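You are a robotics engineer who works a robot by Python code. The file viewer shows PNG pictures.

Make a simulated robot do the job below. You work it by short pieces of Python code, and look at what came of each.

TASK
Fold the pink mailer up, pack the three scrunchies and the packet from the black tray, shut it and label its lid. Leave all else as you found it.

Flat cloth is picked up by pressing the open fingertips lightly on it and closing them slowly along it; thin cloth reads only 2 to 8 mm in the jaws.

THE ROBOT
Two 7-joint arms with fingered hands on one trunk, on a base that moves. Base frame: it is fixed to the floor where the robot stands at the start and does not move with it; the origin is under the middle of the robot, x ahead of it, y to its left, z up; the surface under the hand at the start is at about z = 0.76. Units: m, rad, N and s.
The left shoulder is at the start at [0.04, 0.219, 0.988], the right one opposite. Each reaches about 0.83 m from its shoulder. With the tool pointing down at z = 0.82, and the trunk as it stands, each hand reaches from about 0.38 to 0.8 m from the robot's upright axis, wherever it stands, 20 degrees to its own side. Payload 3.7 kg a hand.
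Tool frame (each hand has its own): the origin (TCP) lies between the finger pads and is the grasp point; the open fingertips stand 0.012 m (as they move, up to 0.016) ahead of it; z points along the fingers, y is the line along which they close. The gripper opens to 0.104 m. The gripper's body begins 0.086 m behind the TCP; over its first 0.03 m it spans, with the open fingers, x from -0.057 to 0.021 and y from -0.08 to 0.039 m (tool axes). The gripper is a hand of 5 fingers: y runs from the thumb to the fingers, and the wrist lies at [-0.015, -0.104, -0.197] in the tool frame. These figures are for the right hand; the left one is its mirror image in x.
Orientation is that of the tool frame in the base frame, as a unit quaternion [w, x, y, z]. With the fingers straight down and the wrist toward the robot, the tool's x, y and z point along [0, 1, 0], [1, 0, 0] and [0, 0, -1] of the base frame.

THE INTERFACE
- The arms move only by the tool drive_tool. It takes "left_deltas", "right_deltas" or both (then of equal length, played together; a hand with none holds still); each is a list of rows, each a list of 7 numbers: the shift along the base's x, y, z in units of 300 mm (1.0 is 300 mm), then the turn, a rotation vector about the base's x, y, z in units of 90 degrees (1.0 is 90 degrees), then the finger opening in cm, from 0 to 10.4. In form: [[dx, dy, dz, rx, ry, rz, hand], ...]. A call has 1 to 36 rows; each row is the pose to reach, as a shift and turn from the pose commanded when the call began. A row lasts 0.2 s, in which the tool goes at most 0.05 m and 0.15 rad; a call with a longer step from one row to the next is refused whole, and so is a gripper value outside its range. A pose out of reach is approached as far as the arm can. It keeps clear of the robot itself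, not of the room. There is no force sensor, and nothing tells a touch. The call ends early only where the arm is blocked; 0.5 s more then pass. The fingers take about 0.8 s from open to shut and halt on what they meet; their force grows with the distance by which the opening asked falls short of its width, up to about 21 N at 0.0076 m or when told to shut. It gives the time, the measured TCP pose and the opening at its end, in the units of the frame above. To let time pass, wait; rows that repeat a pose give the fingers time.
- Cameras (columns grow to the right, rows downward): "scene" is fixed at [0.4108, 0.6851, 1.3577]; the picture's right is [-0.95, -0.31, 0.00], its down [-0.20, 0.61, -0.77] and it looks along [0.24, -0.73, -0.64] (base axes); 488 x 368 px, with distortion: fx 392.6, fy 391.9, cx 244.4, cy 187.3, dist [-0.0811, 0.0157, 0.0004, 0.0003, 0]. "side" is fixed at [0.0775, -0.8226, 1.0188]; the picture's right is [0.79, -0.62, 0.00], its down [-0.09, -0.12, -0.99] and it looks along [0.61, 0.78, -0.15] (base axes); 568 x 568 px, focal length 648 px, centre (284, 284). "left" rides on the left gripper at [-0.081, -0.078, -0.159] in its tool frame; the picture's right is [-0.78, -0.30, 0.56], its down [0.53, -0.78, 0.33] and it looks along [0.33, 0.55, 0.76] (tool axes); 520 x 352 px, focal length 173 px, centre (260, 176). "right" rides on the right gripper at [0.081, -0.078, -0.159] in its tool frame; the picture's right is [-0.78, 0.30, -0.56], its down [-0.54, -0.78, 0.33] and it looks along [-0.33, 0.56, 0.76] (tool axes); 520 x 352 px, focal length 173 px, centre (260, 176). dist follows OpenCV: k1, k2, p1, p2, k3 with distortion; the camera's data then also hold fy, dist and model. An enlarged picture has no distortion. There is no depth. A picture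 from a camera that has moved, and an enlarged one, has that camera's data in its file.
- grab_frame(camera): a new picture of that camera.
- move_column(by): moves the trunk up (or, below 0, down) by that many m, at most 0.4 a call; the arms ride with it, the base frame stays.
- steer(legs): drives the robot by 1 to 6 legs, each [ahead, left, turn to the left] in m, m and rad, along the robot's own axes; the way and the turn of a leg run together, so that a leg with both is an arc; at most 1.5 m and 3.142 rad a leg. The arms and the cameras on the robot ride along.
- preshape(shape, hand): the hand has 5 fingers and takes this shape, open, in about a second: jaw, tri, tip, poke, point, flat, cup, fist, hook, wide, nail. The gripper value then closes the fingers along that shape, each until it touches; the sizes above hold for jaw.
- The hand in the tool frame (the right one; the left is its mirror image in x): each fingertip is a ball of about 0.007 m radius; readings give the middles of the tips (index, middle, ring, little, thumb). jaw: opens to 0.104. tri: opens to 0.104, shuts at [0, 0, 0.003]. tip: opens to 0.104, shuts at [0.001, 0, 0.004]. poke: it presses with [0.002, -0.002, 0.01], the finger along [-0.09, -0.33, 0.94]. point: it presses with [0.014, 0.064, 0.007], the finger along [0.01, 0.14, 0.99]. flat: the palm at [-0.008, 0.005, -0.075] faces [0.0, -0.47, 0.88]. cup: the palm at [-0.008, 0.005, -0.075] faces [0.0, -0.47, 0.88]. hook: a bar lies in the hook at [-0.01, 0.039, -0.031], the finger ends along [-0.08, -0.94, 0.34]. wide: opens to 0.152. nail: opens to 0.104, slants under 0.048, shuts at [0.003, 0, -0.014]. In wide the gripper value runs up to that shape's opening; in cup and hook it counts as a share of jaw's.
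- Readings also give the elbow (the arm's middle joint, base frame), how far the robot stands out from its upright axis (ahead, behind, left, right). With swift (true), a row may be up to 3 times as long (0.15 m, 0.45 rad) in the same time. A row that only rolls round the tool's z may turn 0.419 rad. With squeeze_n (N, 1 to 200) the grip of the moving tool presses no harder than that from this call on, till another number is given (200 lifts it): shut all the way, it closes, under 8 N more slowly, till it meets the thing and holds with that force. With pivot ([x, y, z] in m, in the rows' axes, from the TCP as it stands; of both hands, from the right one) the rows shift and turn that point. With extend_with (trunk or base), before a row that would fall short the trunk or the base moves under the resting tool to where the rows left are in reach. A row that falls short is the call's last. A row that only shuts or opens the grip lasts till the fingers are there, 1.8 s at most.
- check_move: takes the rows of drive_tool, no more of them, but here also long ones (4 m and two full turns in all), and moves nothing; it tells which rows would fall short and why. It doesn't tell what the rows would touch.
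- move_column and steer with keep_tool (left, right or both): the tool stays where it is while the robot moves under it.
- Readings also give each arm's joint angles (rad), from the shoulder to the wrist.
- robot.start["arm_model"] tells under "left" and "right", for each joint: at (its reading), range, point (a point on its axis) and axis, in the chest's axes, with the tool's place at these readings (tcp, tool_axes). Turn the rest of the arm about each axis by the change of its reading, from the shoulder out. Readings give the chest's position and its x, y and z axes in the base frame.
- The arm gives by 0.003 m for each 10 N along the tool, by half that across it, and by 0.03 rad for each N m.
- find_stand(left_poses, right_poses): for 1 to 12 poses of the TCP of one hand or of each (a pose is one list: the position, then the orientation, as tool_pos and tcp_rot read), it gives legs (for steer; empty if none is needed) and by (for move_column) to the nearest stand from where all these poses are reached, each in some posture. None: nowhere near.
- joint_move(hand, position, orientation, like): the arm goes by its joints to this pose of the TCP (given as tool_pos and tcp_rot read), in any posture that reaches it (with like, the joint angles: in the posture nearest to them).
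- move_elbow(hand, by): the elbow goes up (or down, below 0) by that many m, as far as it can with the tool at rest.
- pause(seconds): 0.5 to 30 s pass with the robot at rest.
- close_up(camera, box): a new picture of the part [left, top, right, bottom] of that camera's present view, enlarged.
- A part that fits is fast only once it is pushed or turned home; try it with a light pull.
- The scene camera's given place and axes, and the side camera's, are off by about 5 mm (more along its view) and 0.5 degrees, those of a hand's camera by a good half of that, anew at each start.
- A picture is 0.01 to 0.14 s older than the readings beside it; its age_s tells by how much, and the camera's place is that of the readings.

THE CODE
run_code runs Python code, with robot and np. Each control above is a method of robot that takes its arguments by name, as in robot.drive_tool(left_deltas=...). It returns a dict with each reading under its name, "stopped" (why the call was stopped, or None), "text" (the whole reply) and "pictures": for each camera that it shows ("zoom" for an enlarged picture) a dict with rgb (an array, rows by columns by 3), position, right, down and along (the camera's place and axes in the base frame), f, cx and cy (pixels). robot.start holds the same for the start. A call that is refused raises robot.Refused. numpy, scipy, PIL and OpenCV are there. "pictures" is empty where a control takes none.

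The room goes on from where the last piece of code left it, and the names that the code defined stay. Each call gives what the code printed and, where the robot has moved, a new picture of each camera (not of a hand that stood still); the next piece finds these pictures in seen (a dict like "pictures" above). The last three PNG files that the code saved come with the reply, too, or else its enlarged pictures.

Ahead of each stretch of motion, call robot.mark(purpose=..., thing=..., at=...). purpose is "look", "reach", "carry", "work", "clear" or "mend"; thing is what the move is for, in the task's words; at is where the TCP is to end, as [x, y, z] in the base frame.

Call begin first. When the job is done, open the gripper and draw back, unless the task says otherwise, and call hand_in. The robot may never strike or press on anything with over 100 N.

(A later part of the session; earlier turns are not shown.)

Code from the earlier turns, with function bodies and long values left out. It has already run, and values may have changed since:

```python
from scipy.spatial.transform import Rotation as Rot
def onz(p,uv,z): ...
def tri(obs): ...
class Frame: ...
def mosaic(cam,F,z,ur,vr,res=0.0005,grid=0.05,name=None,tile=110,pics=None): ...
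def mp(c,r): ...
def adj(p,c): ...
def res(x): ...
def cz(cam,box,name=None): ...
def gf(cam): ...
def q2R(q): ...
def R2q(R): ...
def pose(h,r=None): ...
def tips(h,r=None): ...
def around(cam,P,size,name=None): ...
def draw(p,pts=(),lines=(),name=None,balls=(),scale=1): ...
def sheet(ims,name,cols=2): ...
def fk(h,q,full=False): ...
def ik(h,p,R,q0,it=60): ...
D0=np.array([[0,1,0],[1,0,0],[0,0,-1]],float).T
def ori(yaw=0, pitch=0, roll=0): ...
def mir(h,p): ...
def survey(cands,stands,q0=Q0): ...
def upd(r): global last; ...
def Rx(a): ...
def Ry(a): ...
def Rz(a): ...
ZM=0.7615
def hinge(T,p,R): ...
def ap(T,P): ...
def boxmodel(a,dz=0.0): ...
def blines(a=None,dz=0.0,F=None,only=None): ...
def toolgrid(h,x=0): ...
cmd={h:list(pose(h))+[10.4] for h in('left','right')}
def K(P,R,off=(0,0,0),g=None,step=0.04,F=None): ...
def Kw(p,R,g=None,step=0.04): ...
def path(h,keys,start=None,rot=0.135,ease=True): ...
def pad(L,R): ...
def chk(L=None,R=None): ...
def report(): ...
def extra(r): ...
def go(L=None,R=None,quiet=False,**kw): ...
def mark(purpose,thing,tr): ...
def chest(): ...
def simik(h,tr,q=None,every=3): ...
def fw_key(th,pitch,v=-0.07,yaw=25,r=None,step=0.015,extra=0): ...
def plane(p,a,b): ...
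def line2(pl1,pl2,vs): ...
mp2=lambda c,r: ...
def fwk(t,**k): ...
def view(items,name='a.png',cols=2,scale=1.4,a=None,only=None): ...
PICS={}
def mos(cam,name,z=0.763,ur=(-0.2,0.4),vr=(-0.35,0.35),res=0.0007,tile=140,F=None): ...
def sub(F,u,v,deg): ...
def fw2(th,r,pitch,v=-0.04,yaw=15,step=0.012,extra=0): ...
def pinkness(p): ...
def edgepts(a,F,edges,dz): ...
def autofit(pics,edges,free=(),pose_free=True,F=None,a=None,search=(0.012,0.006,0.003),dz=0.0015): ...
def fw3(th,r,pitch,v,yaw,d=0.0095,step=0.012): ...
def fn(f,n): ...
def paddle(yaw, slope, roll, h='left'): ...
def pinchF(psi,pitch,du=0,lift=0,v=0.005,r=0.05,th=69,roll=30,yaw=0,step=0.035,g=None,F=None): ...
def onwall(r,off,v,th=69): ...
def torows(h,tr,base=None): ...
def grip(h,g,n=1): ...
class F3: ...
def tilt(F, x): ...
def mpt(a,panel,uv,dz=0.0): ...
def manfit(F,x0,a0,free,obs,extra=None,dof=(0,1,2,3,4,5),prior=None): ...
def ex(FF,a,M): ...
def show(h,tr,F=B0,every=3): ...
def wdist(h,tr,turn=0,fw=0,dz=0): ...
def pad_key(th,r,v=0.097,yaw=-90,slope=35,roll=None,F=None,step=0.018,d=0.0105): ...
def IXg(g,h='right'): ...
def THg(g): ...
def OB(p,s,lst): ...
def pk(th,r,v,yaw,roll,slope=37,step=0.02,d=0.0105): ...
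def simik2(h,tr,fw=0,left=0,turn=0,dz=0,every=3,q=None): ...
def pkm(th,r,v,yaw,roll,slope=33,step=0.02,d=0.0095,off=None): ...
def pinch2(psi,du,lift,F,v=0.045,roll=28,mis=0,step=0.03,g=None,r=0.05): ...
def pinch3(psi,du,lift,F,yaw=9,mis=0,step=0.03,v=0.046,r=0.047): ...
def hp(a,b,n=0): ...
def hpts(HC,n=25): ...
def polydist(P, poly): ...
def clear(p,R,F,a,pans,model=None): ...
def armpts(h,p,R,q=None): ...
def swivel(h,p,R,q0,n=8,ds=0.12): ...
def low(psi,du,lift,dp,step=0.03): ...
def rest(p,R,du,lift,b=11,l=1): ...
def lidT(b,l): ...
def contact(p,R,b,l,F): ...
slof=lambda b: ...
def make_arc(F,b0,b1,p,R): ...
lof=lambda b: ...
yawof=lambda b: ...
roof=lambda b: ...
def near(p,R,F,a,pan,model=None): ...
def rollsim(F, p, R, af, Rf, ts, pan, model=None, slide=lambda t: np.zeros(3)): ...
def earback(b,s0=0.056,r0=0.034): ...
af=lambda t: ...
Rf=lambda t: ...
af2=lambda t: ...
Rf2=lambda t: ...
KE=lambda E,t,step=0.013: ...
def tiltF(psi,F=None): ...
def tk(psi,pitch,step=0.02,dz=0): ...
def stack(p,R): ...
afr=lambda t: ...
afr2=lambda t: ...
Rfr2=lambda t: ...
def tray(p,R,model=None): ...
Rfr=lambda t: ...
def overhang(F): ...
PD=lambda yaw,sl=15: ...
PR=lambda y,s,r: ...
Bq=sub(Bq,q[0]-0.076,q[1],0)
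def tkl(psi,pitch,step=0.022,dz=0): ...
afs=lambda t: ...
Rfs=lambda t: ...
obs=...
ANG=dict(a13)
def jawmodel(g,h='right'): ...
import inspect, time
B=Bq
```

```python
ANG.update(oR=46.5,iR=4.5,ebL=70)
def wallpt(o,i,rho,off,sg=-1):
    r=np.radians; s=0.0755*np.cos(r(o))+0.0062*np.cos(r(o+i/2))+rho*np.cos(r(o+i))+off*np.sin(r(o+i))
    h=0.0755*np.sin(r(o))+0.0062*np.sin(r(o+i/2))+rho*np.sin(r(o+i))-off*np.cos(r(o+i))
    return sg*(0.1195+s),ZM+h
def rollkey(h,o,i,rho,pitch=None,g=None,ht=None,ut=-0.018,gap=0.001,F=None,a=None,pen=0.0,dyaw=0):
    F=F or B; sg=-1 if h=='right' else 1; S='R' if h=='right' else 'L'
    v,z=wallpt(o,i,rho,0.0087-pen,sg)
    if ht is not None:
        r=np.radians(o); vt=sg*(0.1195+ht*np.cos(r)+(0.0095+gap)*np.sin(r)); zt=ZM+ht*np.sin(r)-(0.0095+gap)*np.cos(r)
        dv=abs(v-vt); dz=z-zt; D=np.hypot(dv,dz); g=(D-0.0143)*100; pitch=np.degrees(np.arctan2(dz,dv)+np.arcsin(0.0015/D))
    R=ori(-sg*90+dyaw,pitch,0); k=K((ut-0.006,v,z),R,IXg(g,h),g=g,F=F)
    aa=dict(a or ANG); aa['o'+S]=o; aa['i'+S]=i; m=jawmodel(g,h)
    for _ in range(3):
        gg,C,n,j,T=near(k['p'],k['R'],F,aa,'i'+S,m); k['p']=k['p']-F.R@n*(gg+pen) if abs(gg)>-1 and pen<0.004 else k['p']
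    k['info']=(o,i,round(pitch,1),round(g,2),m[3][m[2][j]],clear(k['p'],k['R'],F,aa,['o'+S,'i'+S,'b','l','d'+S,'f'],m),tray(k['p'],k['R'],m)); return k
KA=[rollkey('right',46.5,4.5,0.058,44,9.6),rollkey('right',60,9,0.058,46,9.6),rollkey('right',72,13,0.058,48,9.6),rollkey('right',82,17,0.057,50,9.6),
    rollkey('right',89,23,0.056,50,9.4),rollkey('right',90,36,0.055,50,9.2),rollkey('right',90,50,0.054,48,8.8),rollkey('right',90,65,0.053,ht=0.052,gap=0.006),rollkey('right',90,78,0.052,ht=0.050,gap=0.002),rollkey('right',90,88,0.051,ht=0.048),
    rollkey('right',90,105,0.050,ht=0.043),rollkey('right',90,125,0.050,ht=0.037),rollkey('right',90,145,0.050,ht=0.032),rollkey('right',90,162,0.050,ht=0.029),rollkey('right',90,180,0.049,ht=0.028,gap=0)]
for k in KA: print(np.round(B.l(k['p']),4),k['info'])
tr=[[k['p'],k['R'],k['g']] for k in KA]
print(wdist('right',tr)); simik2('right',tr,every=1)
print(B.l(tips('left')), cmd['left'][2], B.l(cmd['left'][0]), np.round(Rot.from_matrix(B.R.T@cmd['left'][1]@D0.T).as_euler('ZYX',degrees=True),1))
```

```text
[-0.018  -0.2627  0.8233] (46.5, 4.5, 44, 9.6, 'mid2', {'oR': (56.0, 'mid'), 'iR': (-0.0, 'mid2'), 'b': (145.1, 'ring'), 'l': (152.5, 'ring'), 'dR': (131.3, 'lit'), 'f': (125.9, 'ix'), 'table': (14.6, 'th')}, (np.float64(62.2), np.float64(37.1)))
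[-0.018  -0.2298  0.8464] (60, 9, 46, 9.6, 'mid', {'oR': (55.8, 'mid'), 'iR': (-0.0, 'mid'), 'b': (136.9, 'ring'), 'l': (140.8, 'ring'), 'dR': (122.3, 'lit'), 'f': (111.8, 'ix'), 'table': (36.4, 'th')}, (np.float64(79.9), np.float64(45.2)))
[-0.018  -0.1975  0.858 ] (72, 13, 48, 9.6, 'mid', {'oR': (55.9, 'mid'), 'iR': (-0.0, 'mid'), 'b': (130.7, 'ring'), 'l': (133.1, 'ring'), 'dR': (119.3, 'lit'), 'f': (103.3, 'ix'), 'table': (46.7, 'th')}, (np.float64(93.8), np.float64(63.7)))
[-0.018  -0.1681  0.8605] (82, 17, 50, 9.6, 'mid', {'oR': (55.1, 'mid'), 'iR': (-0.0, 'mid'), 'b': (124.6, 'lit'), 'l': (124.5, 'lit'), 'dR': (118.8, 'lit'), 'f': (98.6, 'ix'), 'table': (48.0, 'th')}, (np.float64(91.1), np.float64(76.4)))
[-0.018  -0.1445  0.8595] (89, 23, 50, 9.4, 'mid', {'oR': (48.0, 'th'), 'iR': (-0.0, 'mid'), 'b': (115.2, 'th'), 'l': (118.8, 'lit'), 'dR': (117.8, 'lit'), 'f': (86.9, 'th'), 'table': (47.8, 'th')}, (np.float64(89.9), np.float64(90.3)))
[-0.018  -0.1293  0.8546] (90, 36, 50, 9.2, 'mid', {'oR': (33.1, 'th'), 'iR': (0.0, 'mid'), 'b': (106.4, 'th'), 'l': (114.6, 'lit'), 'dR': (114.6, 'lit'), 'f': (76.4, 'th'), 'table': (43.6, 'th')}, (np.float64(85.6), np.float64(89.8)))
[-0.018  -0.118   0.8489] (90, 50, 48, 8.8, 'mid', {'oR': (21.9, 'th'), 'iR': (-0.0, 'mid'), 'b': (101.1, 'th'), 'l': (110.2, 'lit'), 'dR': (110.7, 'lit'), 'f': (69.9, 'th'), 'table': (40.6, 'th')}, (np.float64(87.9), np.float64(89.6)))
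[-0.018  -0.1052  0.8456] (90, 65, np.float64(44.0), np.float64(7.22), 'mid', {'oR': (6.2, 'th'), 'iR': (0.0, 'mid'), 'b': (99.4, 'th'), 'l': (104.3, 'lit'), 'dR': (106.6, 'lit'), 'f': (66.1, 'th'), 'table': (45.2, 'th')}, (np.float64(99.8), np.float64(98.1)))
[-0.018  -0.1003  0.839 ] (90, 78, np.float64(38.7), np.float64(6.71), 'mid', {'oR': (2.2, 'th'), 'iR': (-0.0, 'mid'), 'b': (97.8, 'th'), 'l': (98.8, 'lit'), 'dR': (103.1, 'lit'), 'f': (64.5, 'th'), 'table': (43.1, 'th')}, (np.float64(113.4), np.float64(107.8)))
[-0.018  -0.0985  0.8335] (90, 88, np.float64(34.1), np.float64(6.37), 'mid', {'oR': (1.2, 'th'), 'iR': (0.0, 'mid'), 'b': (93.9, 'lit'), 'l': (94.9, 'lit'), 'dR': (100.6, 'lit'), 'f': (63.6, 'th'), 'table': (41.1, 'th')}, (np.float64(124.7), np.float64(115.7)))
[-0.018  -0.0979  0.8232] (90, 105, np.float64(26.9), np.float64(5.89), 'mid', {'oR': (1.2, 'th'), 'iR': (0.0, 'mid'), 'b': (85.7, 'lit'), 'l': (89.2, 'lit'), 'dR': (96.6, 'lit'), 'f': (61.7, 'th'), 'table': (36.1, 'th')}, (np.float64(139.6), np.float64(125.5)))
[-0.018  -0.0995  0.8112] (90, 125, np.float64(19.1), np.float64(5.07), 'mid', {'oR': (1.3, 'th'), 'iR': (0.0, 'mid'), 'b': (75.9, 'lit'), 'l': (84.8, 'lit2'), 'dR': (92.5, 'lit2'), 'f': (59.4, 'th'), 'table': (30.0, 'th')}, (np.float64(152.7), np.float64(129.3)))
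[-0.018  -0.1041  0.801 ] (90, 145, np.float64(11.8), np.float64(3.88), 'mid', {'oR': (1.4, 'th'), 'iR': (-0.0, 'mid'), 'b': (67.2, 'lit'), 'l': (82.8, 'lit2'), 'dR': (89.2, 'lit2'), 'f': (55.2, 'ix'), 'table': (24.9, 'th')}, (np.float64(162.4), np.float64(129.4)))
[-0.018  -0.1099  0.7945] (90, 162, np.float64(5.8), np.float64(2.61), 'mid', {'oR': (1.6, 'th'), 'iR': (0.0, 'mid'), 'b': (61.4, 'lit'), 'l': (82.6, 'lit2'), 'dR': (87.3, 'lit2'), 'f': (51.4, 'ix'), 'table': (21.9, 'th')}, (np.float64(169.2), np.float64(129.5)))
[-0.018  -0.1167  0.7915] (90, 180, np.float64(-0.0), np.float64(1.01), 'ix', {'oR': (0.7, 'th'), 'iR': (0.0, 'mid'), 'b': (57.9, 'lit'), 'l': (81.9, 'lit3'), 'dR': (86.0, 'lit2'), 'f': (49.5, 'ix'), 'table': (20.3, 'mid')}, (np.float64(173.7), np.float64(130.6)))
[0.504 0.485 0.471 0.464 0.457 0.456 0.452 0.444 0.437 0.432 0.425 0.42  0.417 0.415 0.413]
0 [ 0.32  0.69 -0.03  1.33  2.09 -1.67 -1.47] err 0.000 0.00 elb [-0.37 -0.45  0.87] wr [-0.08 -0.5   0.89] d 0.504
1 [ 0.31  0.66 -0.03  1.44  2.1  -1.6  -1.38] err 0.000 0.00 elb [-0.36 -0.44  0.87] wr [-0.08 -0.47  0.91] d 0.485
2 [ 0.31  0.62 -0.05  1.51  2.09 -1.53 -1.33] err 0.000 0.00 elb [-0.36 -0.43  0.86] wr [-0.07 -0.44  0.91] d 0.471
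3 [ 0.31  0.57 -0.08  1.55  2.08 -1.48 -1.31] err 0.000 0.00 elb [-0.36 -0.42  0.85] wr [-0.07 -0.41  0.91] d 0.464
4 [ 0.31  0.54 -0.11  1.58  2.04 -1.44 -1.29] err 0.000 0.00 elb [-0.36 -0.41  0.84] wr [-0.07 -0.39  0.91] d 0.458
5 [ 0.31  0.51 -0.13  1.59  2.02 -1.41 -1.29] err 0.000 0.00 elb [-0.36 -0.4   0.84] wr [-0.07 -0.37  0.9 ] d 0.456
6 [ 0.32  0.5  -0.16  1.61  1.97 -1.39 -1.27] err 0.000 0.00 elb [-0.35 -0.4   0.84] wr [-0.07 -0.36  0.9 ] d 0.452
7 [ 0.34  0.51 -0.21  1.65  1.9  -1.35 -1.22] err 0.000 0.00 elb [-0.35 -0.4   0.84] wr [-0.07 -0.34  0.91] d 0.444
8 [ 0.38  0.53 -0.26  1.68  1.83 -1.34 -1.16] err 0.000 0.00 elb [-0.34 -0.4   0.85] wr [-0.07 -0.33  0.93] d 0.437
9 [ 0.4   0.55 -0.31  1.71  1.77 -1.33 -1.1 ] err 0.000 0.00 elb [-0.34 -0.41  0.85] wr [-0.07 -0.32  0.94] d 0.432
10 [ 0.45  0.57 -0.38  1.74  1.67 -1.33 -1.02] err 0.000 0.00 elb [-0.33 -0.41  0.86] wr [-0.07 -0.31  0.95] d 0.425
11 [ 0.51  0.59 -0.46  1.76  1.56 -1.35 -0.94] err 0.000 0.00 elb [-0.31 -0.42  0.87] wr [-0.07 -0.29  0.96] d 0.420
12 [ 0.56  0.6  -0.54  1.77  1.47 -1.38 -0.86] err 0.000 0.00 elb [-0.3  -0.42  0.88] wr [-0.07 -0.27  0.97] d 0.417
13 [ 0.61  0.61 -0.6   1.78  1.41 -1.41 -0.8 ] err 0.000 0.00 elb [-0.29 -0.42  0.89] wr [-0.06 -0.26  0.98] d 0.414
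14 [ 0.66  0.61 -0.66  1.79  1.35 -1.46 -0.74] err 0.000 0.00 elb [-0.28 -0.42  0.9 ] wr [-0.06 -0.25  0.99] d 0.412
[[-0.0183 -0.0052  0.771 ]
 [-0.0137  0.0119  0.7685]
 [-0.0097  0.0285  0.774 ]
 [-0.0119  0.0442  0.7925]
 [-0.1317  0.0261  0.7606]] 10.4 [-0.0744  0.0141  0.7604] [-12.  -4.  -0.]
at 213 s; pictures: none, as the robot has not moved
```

```python
def lk(u,g,pitch,f,z=0.761,yaw=-12):
    k=K((u,-0.004,z),ori(yaw,pitch,0),IXg(g,'left'),g=g)
    a=dict(ANG,f=f); p=k['p']+[0,0,0.0075]
    return k,clear(p,k['R'],B,a,['f','iR','iL'],jawmodel(g,'left'))
print(lk(-0.022,5.7,2,85)[1])
for g in (6.1,5.9,5.7,5.5,5.3):
    print(g,[ (f,lk(-0.018,g,2,f)[1]['f']) for f in (82,85,88,90)])
pre=dict(KA[0]); pre['p']=KA[0]['p']+B.R@np.array([0,-0.007,-0.003]); pre['step']=0.02
for k in KA: k['step']=0.012
TR=path('right',[pre]+KA[:5])
for i,(p,R,g) in enumerate(TR):
    m=jawmodel(g); print(i,np.round(B.l(p),4),round(g,1),clear(p,R,B,ANG,['iR'],m),tray(p,R,m))
```

```text
{'f': (3.9, 'th3'), 'iR': (158.3, 'palm'), 'iL': (107.2, 'palm'), 'table': (-1.0, 'th')}
6.1 [(82, (-1.6, 'th3')), (85, (2.3, 'th3')), (88, (5.1, 'th2')), (90, (5.4, 'th'))]
5.9 [(82, (-2.8, 'th3')), (85, (1.1, 'th3')), (88, (3.2, 'th2')), (90, (3.4, 'th'))]
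5.7 [(82, (-4.0, 'th3')), (85, (-0.1, 'th3')), (88, (1.3, 'th')), (90, (1.5, 'th'))]
5.5 [(82, (-5.1, 'th3')), (85, (-1.2, 'th2')), (88, (-0.7, 'th')), (90, (-0.5, 'th'))]
5.3 [(82, (-6.3, 'th3')), (85, (-3.1, 'th2')), (88, (-2.6, 'th')), (90, (-2.4, 'th'))]
0 [-0.018  -0.2844  0.8439] 10.2 {'iR': (10.8, 'ix'), 'table': (33.1, 'th')} (np.float64(65.4), np.float64(44.8))
1 [-0.018 -0.276  0.824] 9.8 {'iR': (9.5, 'mid2'), 'table': (14.5, 'th')} (np.float64(61.4), np.float64(38.2))
2 [-0.018  -0.2658  0.8216] 9.6 {'iR': (3.4, 'mid2'), 'table': (12.9, 'th')} (np.float64(61.2), np.float64(36.9))
3 [-0.018  -0.255   0.8281] 9.6 {'iR': (-8.9, 'mid2'), 'table': (19.1, 'th')} (np.float64(65.2), np.float64(37.8))
4 [-0.018  -0.2451  0.8359] 9.6 {'iR': (0.6, 'ix2'), 'table': (26.5, 'th')} (np.float64(70.6), np.float64(39.3))
5 [-0.018  -0.2351  0.8433] 9.6 {'iR': (11.1, 'lit'), 'table': (33.5, 'th')} (np.float64(76.7), np.float64(42.7))
6 [-0.018  -0.2243  0.849 ] 9.6 {'iR': (21.9, 'lit2'), 'table': (38.7, 'th')} (np.float64(83.0), np.float64(47.7))
7 [-0.018  -0.2127  0.8539] 9.6 {'iR': (32.4, 'lit2'), 'table': (43.2, 'th')} (np.float64(90.0), np.float64(54.1))
8 [-0.018  -0.2008  0.8574] 9.6 {'iR': (41.4, 'th2'), 'table': (46.3, 'th')} (np.float64(93.8), np.float64(61.6))
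9 [-0.018  -0.1886  0.8591] 9.6 {'iR': (30.8, 'th2'), 'table': (47.5, 'th')} (np.float64(93.5), np.float64(67.7))
10 [-0.018  -0.1762  0.8602] 9.6 {'iR': (20.4, 'th2'), 'table': (48.1, 'th')} (np.float64(92.4), np.float64(72.7))
11 [-0.018  -0.1638  0.8605] 9.6 {'iR': (10.4, 'th2'), 'table': (48.1, 'th')} (np.float64(91.0), np.float64(78.7))
12 [-0.018  -0.1514  0.86  ] 9.5 {'iR': (0.6, 'th2'), 'table': (48.1, 'th')} (np.float64(90.5), np.float64(86.1))
13 [-0.018  -0.1445  0.8595] 9.4 {'iR': (-4.7, 'th2'), 'table': (47.8, 'th')} (np.float64(89.9), np.float64(90.3))
at 213 s; pictures: none, as the robot has not moved
```

```python
kL=lk(-0.018,5.9,2,88)[0]; kL['gs']=0.65
TL=path('left',[kL],ease=False); print(len(TL))
TL=grip('left',10.4,4)+TL
mark('work','right side wall of the pink mailer',TR)
go(L=TL,R=TR)
print(B.l(tips('left'))); print(B.l(tips('right')))
A1=dict(ANG,f=88,oR=89,iR=23,ebR=88,efR=89)
view([('scene',(0,-0.03,0.81),200),('side',(0,0,0.81),300),('left',(0,-0.1,0.80),300),('right',(0,-0.1,0.81),300)],a=A1)
```

```text
7
  >> left joints allow a turn about the tool's z of: [4.189, -0.524]
  >> right joints allow a turn about the tool's z of: [3.665, -2.094]
left tcp [-0.0522  0.0074  0.7718] err mm [ 0.1 -2.   8.6] rot [-0.011 -0.028 -0.003] w 0.0576 q [ 0.72  0.43 -1.21  2.14  0.23 -1.58  1.07] elb [-0.23  0.32  0.88]
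right tcp [-0.0185 -0.1457  0.86  ] err mm [-0.5 -1.1  0.5] rot [-0.     0.004 -0.005] w 0.0937 q [ 0.31  0.54 -0.1   1.58  2.04 -1.45 -1.28] elb [-0.29 -0.39  0.85]
[[-0.0155 -0.0051  0.7703]
 [-0.0112  0.0101  0.7711]
 [-0.0141  0.0261  0.7732]
 [-0.0094  0.0432  0.7859]
 [-0.0836  0.0134  0.7669]]
[[-0.0239 -0.1078  0.8997]
 [-0.007  -0.108   0.8979]
 [ 0.008  -0.1097  0.9015]
 [ 0.0252 -0.1241  0.9118]
 [-0.0188 -0.1795  0.8167]]
at 216 s; pictures: scene, right, left, side, a.png
```

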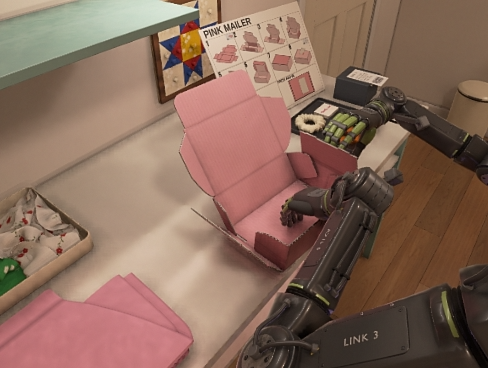

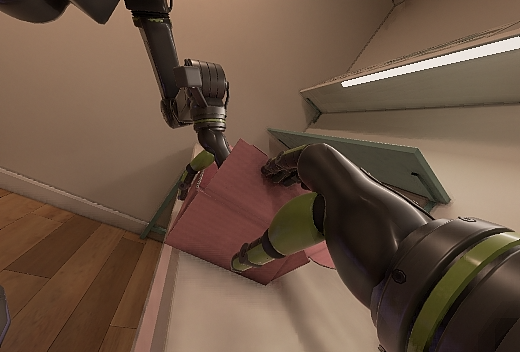

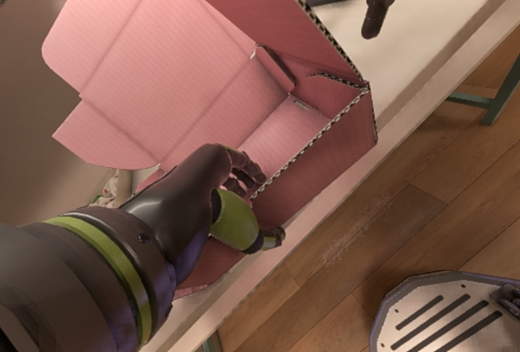

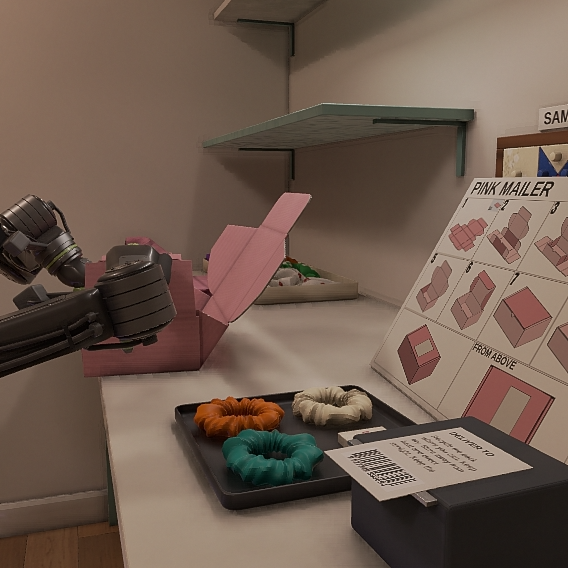

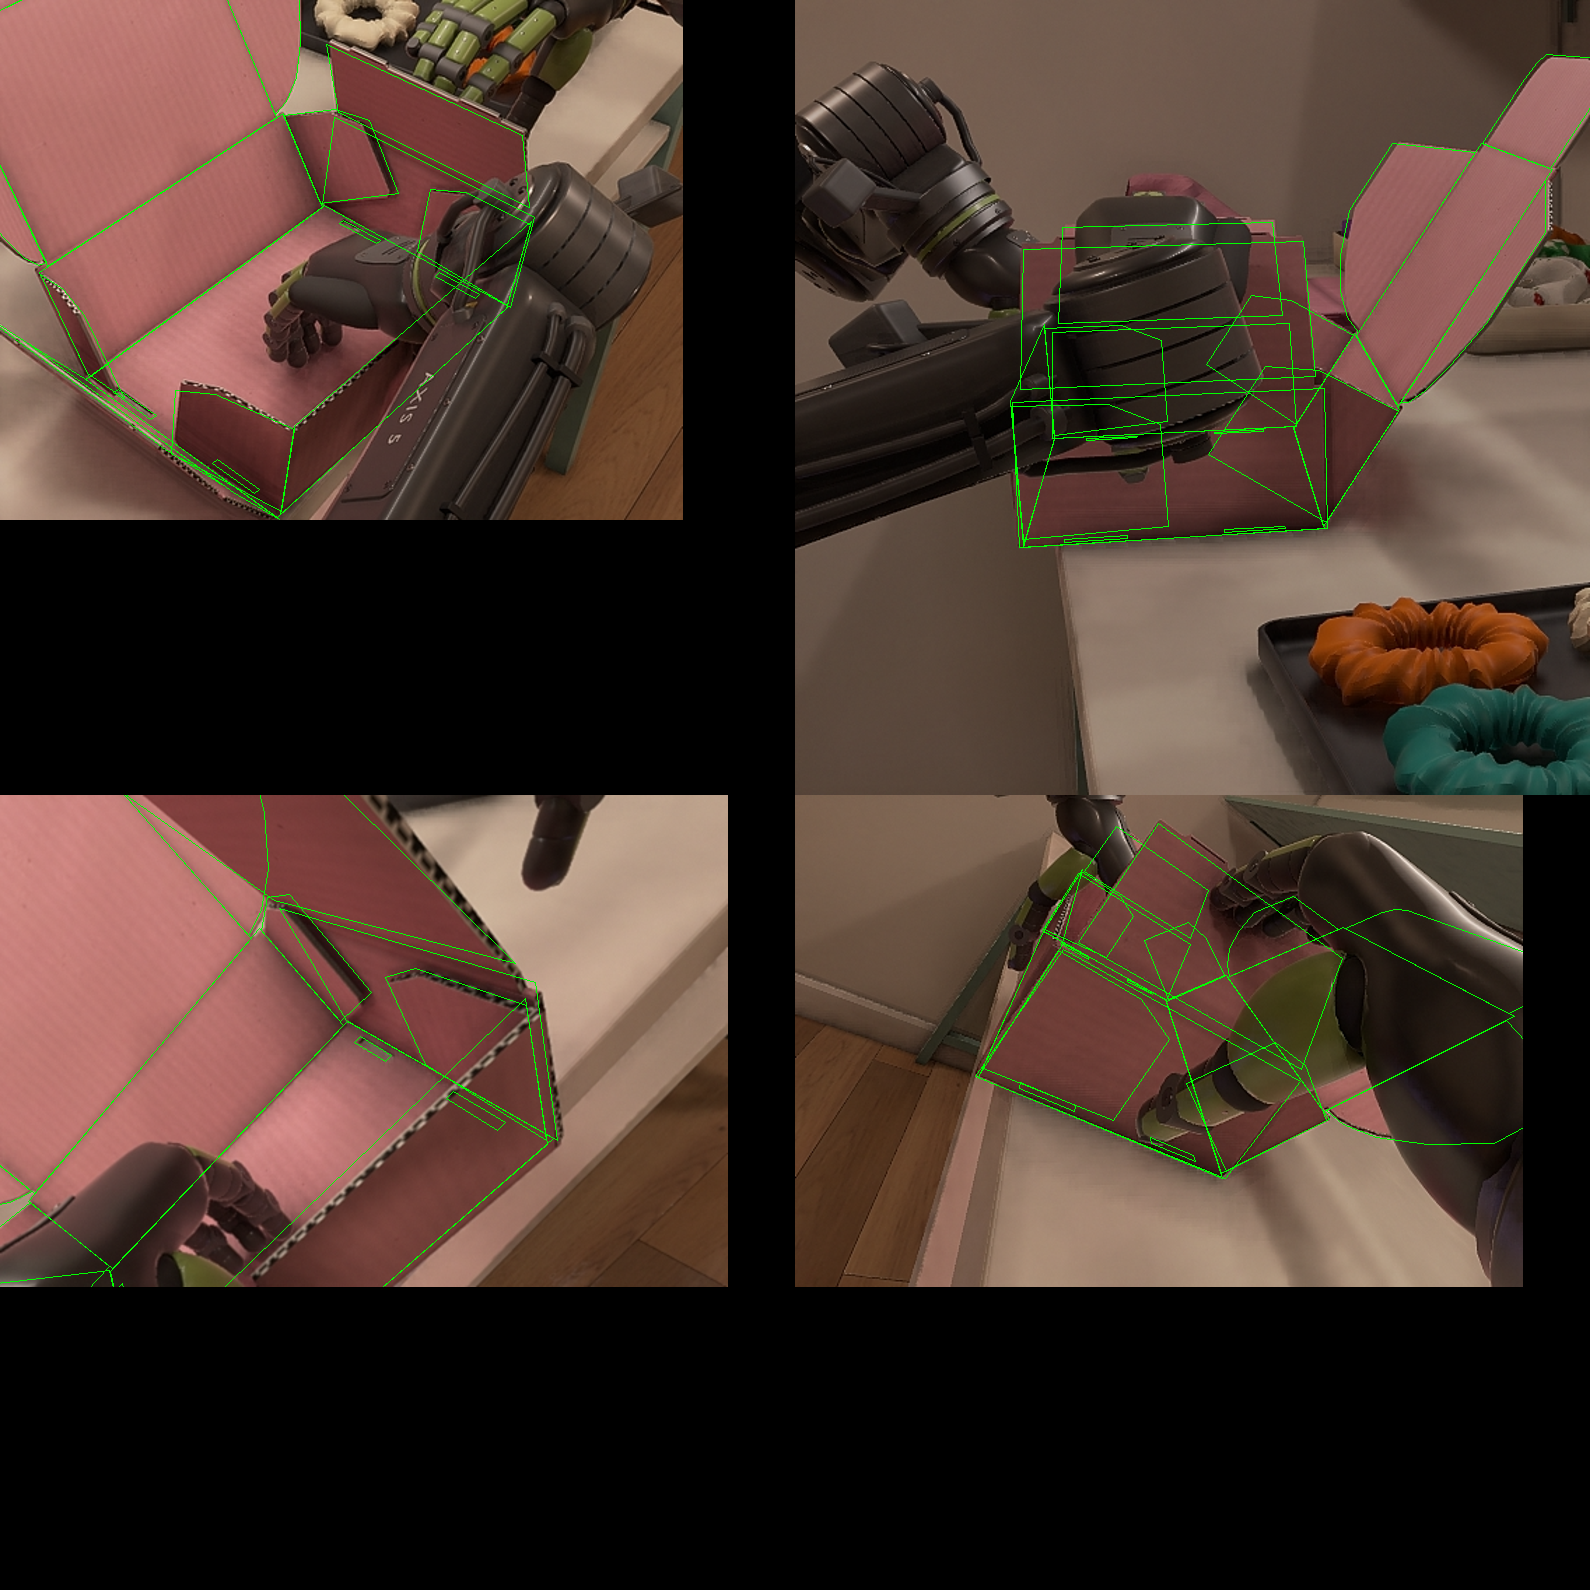

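```python
kL=lk(-0.018,5.9,-2.5,88)[0]
TL=path('left',[kL],rot=0.02,ease=False)
for k in KA: k['step']=0.008
TR=path('right',KA[5:10],rot=0.06); print(len(TL),len(TR))
mark('work','right inner wall of the pink mailer',TR)
go(L=TL,R=TR)
print(B.l(tips('left'))); print(B.l(tips('right')))
A1=dict(ANG,f=88,oR=90,iR=88,ebR=130,efR=90)
view([('scene',(0,-0.03,0.81),200),('side',(0,0,0.81),300),('left',(0,-0.1,0.80),300),('right',(0,-0.1,0.81),300)],a=A1)
```

```text
4 9
  >> left joints allow a turn about the tool's z of: [3.491, -0.524]
  >> right joints allow a turn about the tool's z of: [2.269, -2.443]
left tcp [-0.0509  0.0066  0.7752] err mm [ 1.1 -2.8  9.1] rot [-0.006 -0.032 -0.   ] w 0.0597 q [ 0.75  0.4  -1.18  2.1   0.33 -1.62  1.04] elb [-0.22  0.31  0.89]
right tcp [-0.0188 -0.1023  0.8418] err mm [-0.8 -3.8  8.3] rot [ 0.023 -0.009 -0.004] w 0.0633 q [ 0.4   0.56 -0.28  1.72  1.79 -1.33 -1.1 ] elb [-0.27 -0.4   0.86]
[[-0.0144 -0.0058  0.7708]
 [-0.0101  0.0094  0.7716]
 [-0.0128  0.0254  0.7743]
 [-0.0072  0.0423  0.787 ]
 [-0.0866  0.0145  0.7728]]
[[-0.0251 -0.0683  0.8613]
 [-0.0082 -0.0669  0.8633]
 [ 0.0089 -0.0703  0.864 ]
 [ 0.0247 -0.0762  0.8759]
 [-0.0189 -0.1326  0.817 ]]
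at 218 s; pictures: scene, right, left, side, a.png
```

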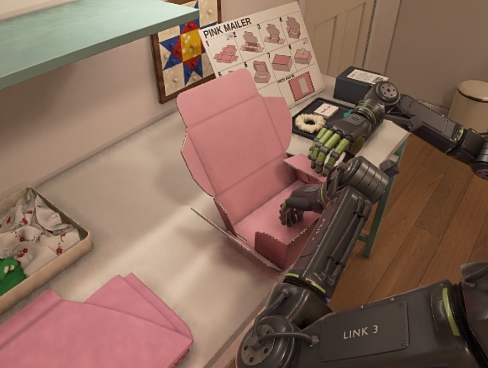

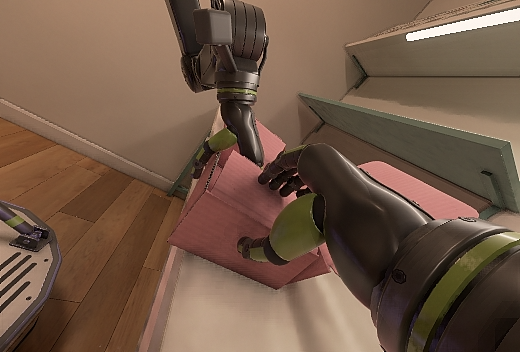

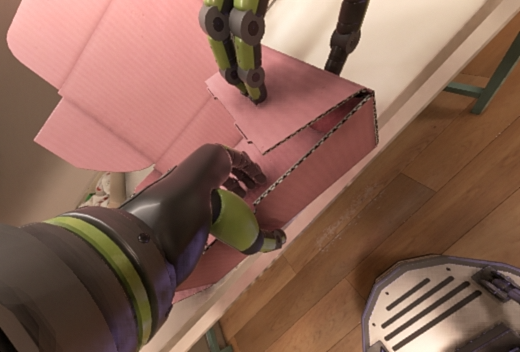

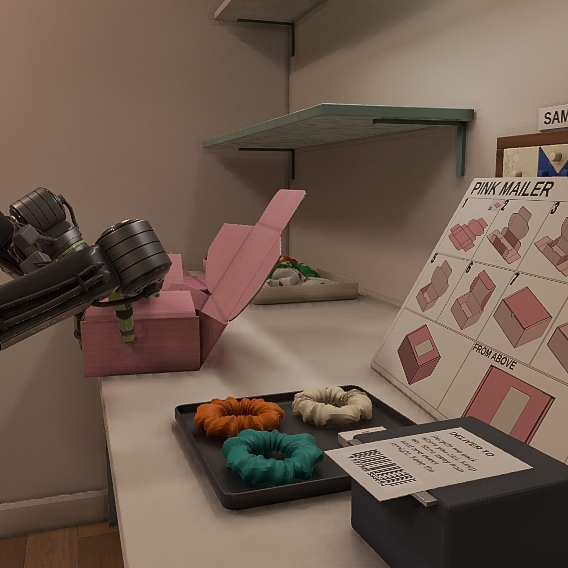

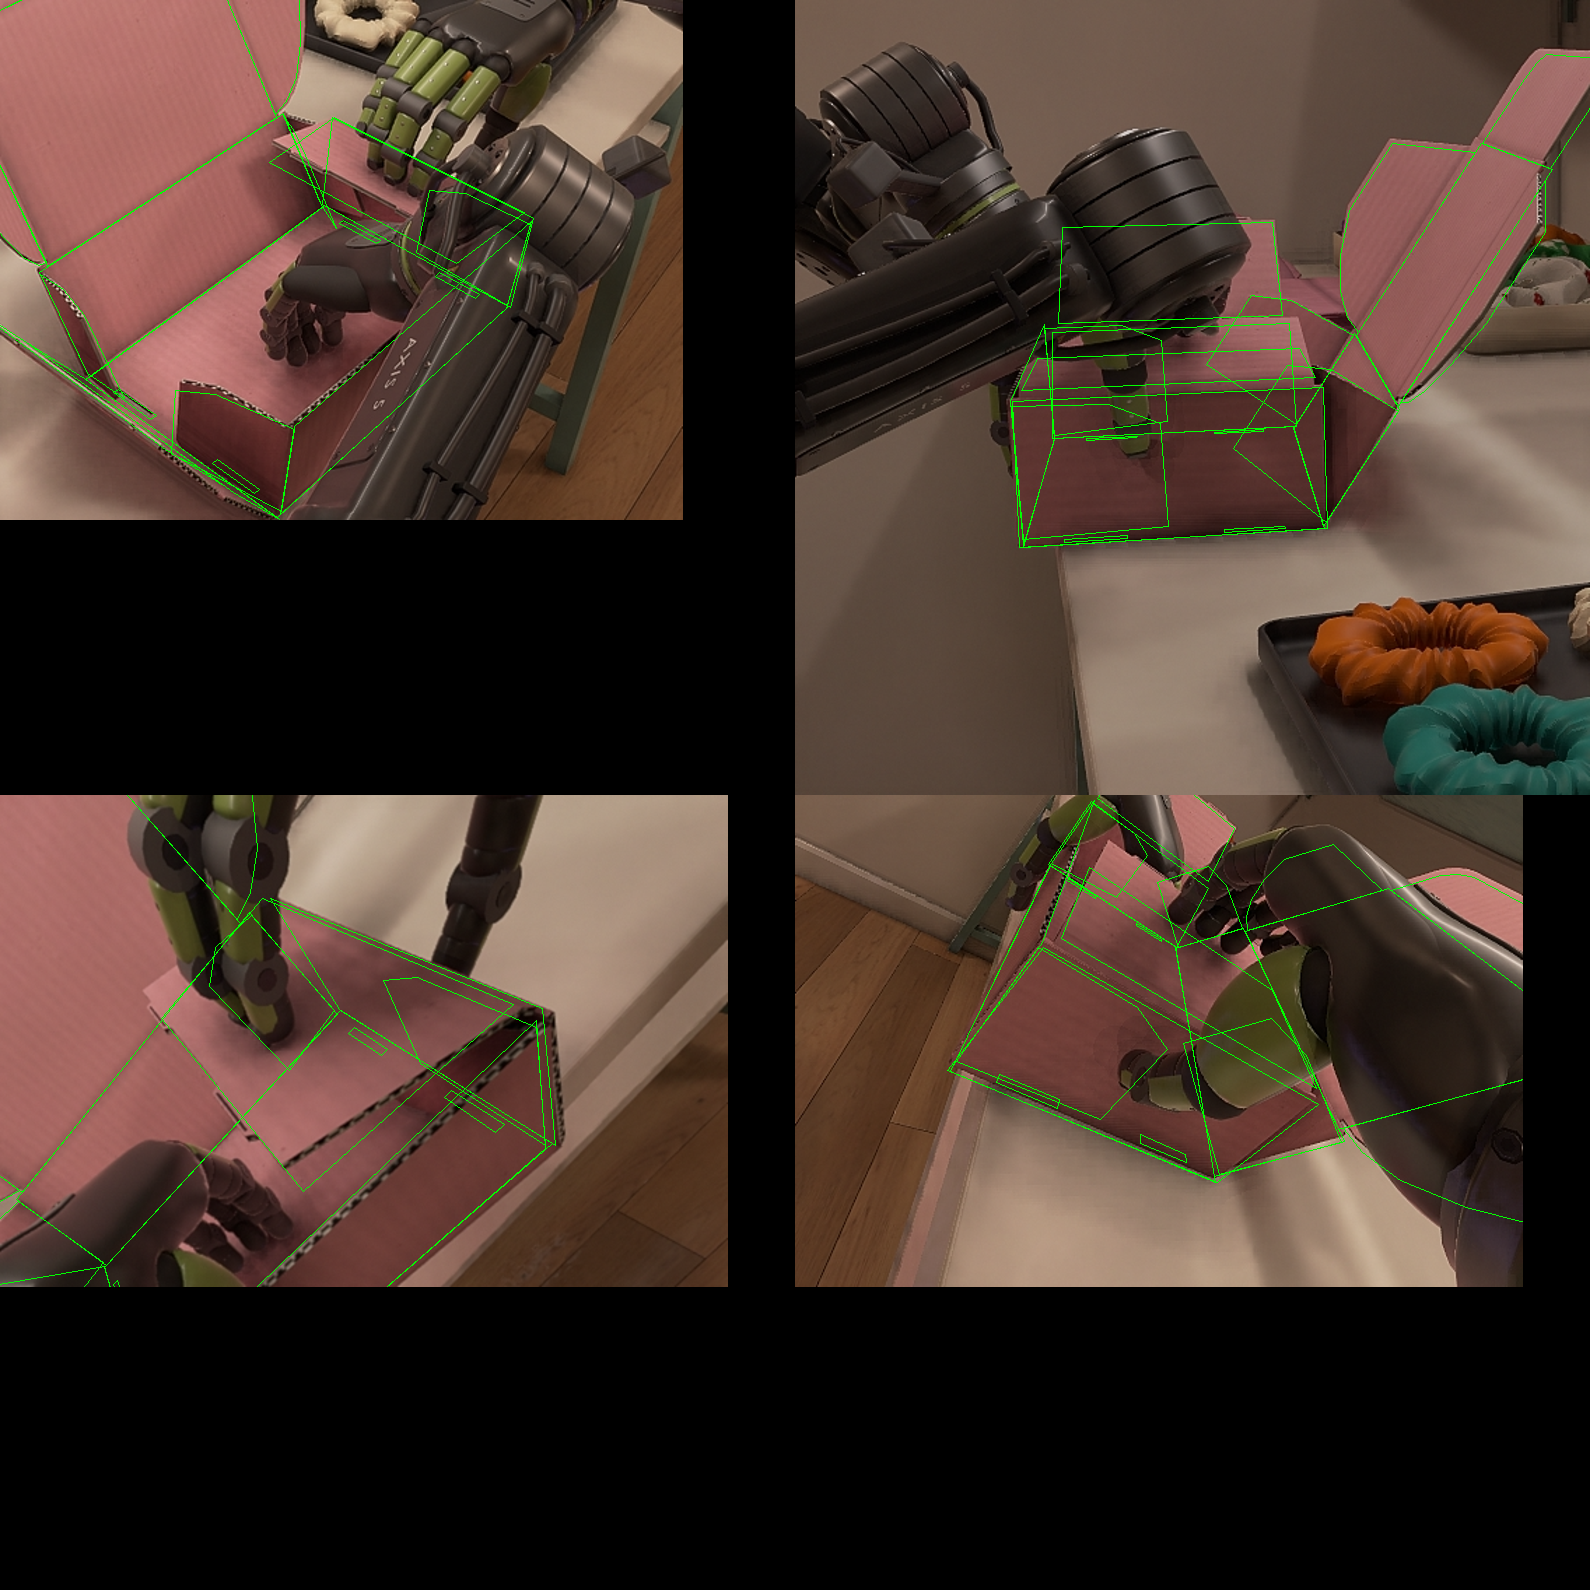

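```python
A1=dict(ANG,f=87,oR=89,iR=77,ebR=115,efR=90,b=57)
ims=[]
for cam,P,s in [('scene',(0.06,-0.10,0.82),80),('side',(0.08,-0.11,0.815),95),('left',(0.03,-0.09,0.82),120),('right',(0.07,-0.115,0.81),130)]:
    p=around(cam,B.w(P),s); PICS[len(ims)//2]=p
    ims.append(draw(p,scale=1.4)); ims.append(draw(p,lines=blines(A1,only=['ebR','b','oR','iR','efR']),scale=1.4))
sheet(ims[:4],'a.png',2); sheet(ims[4:],'b.png',2)
```

```text
at 218 s; pictures: a.png, b.png
```

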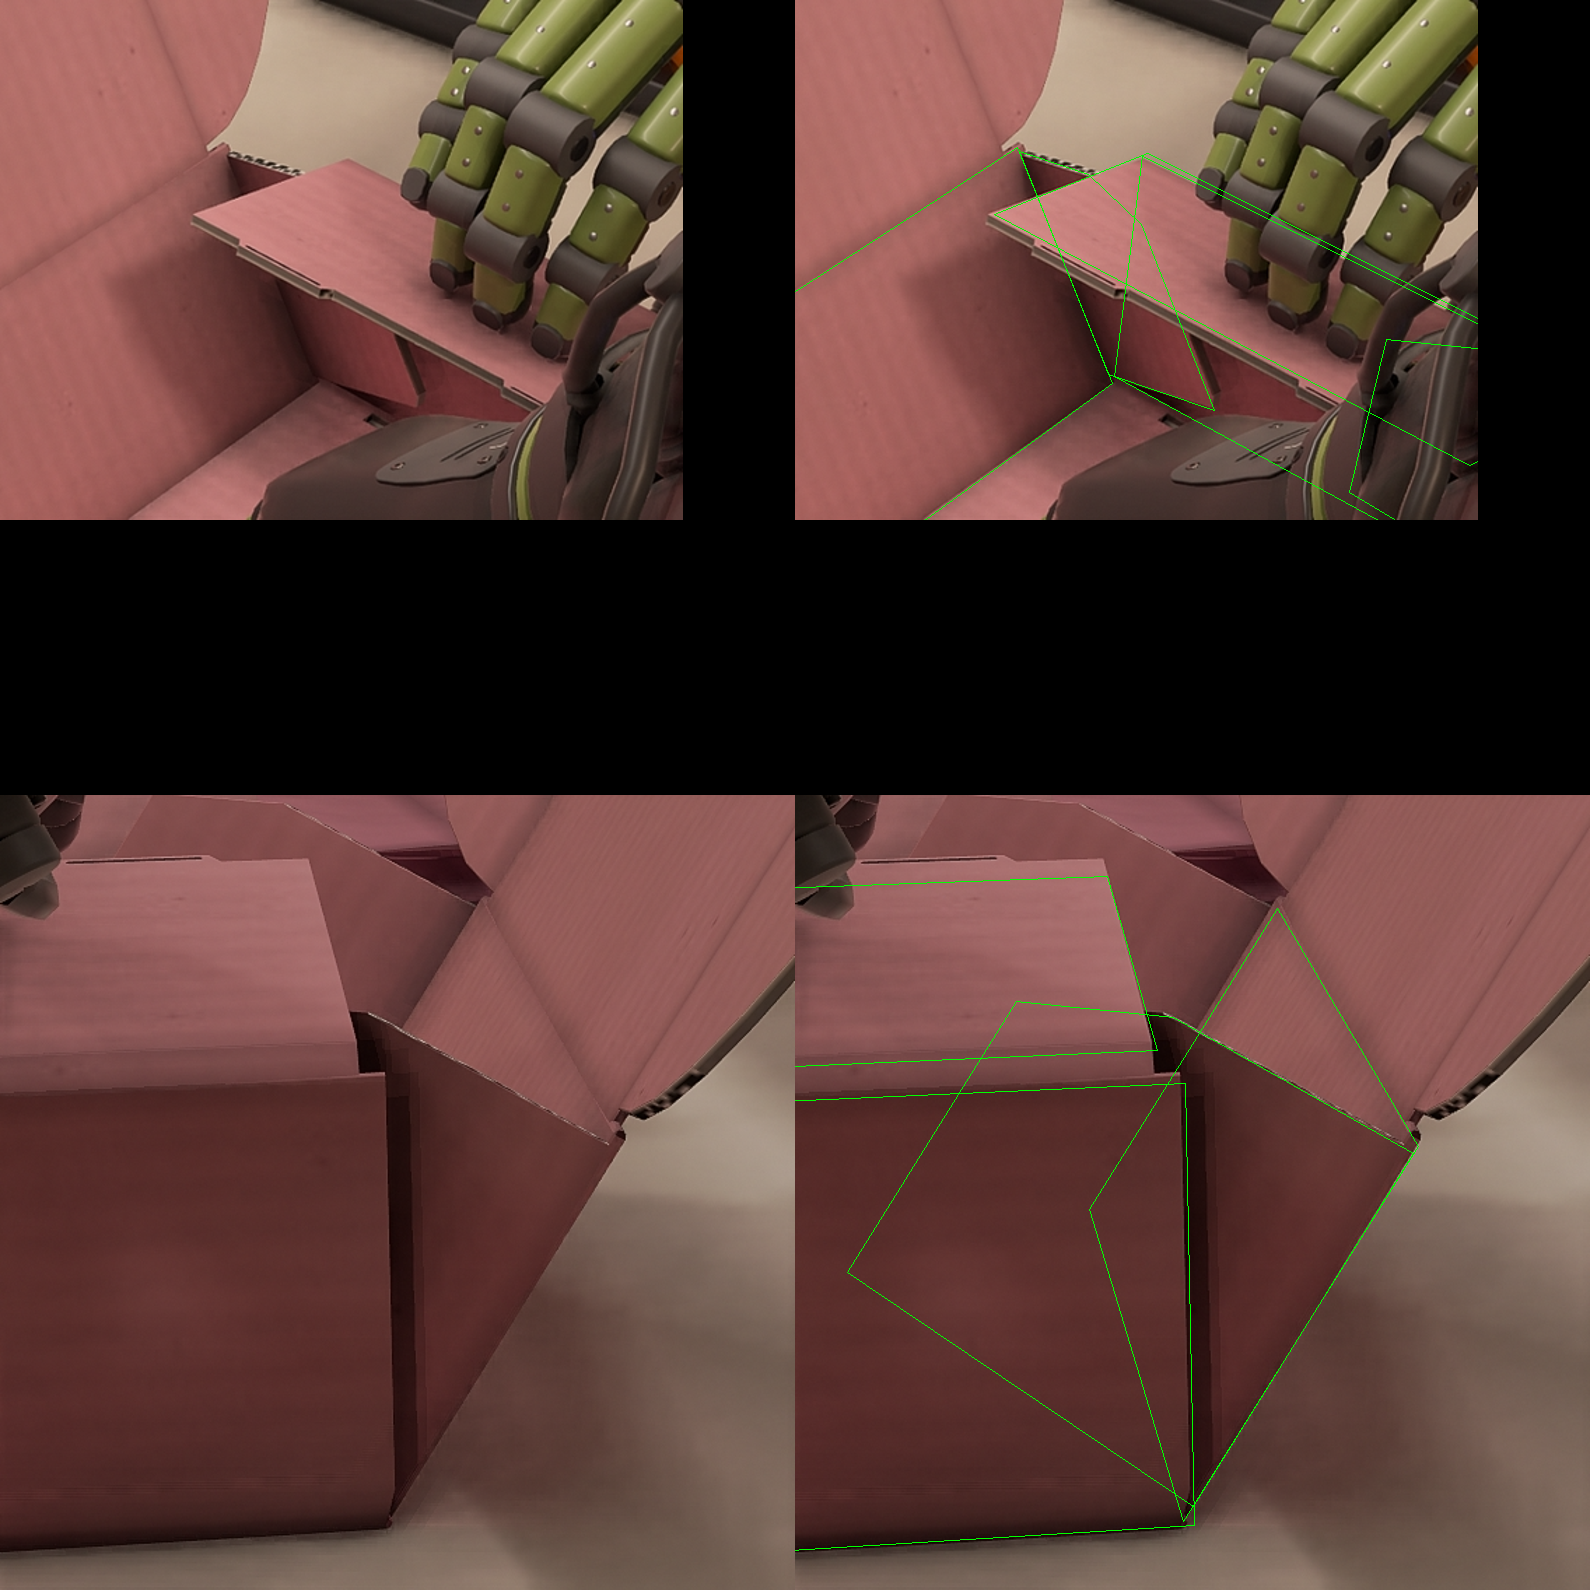

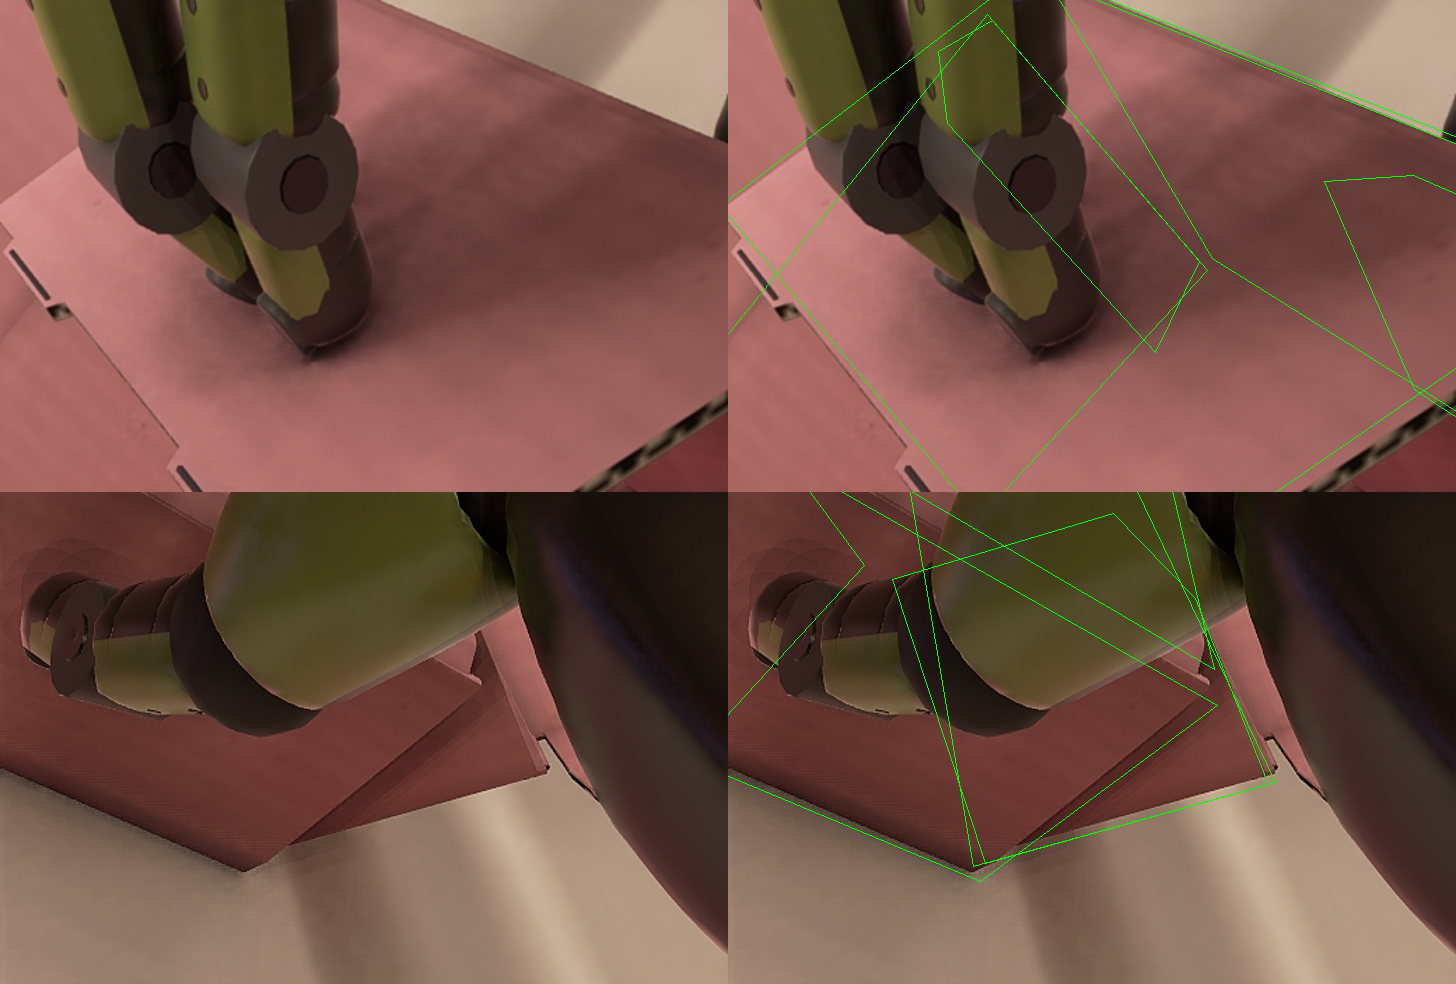

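```python
ANG.update(f=87,oR=89,iR=76,ebR=113,efR=90,b=57.5)
ims=[]
for cam,P,s in [('scene',(0.06,0.13,0.82),90),('scene',(-0.04,0.12,0.80),110),('side',(0.08,0.13,0.83),95)]:
    p=around(cam,B.w(P),s); PICS[len(ims)//2]=p
    ims.append(draw(p,scale=1.4)); ims.append(draw(p,lines=blines(ANG,only=['ebL','b','oL','iL','efL','f','dL']),scale=1.4))
sheet(ims[:4],'a.png',2); sheet(ims[4:],'b.png',2)
```

```text
at 218 s; pictures: a.png, b.png
```

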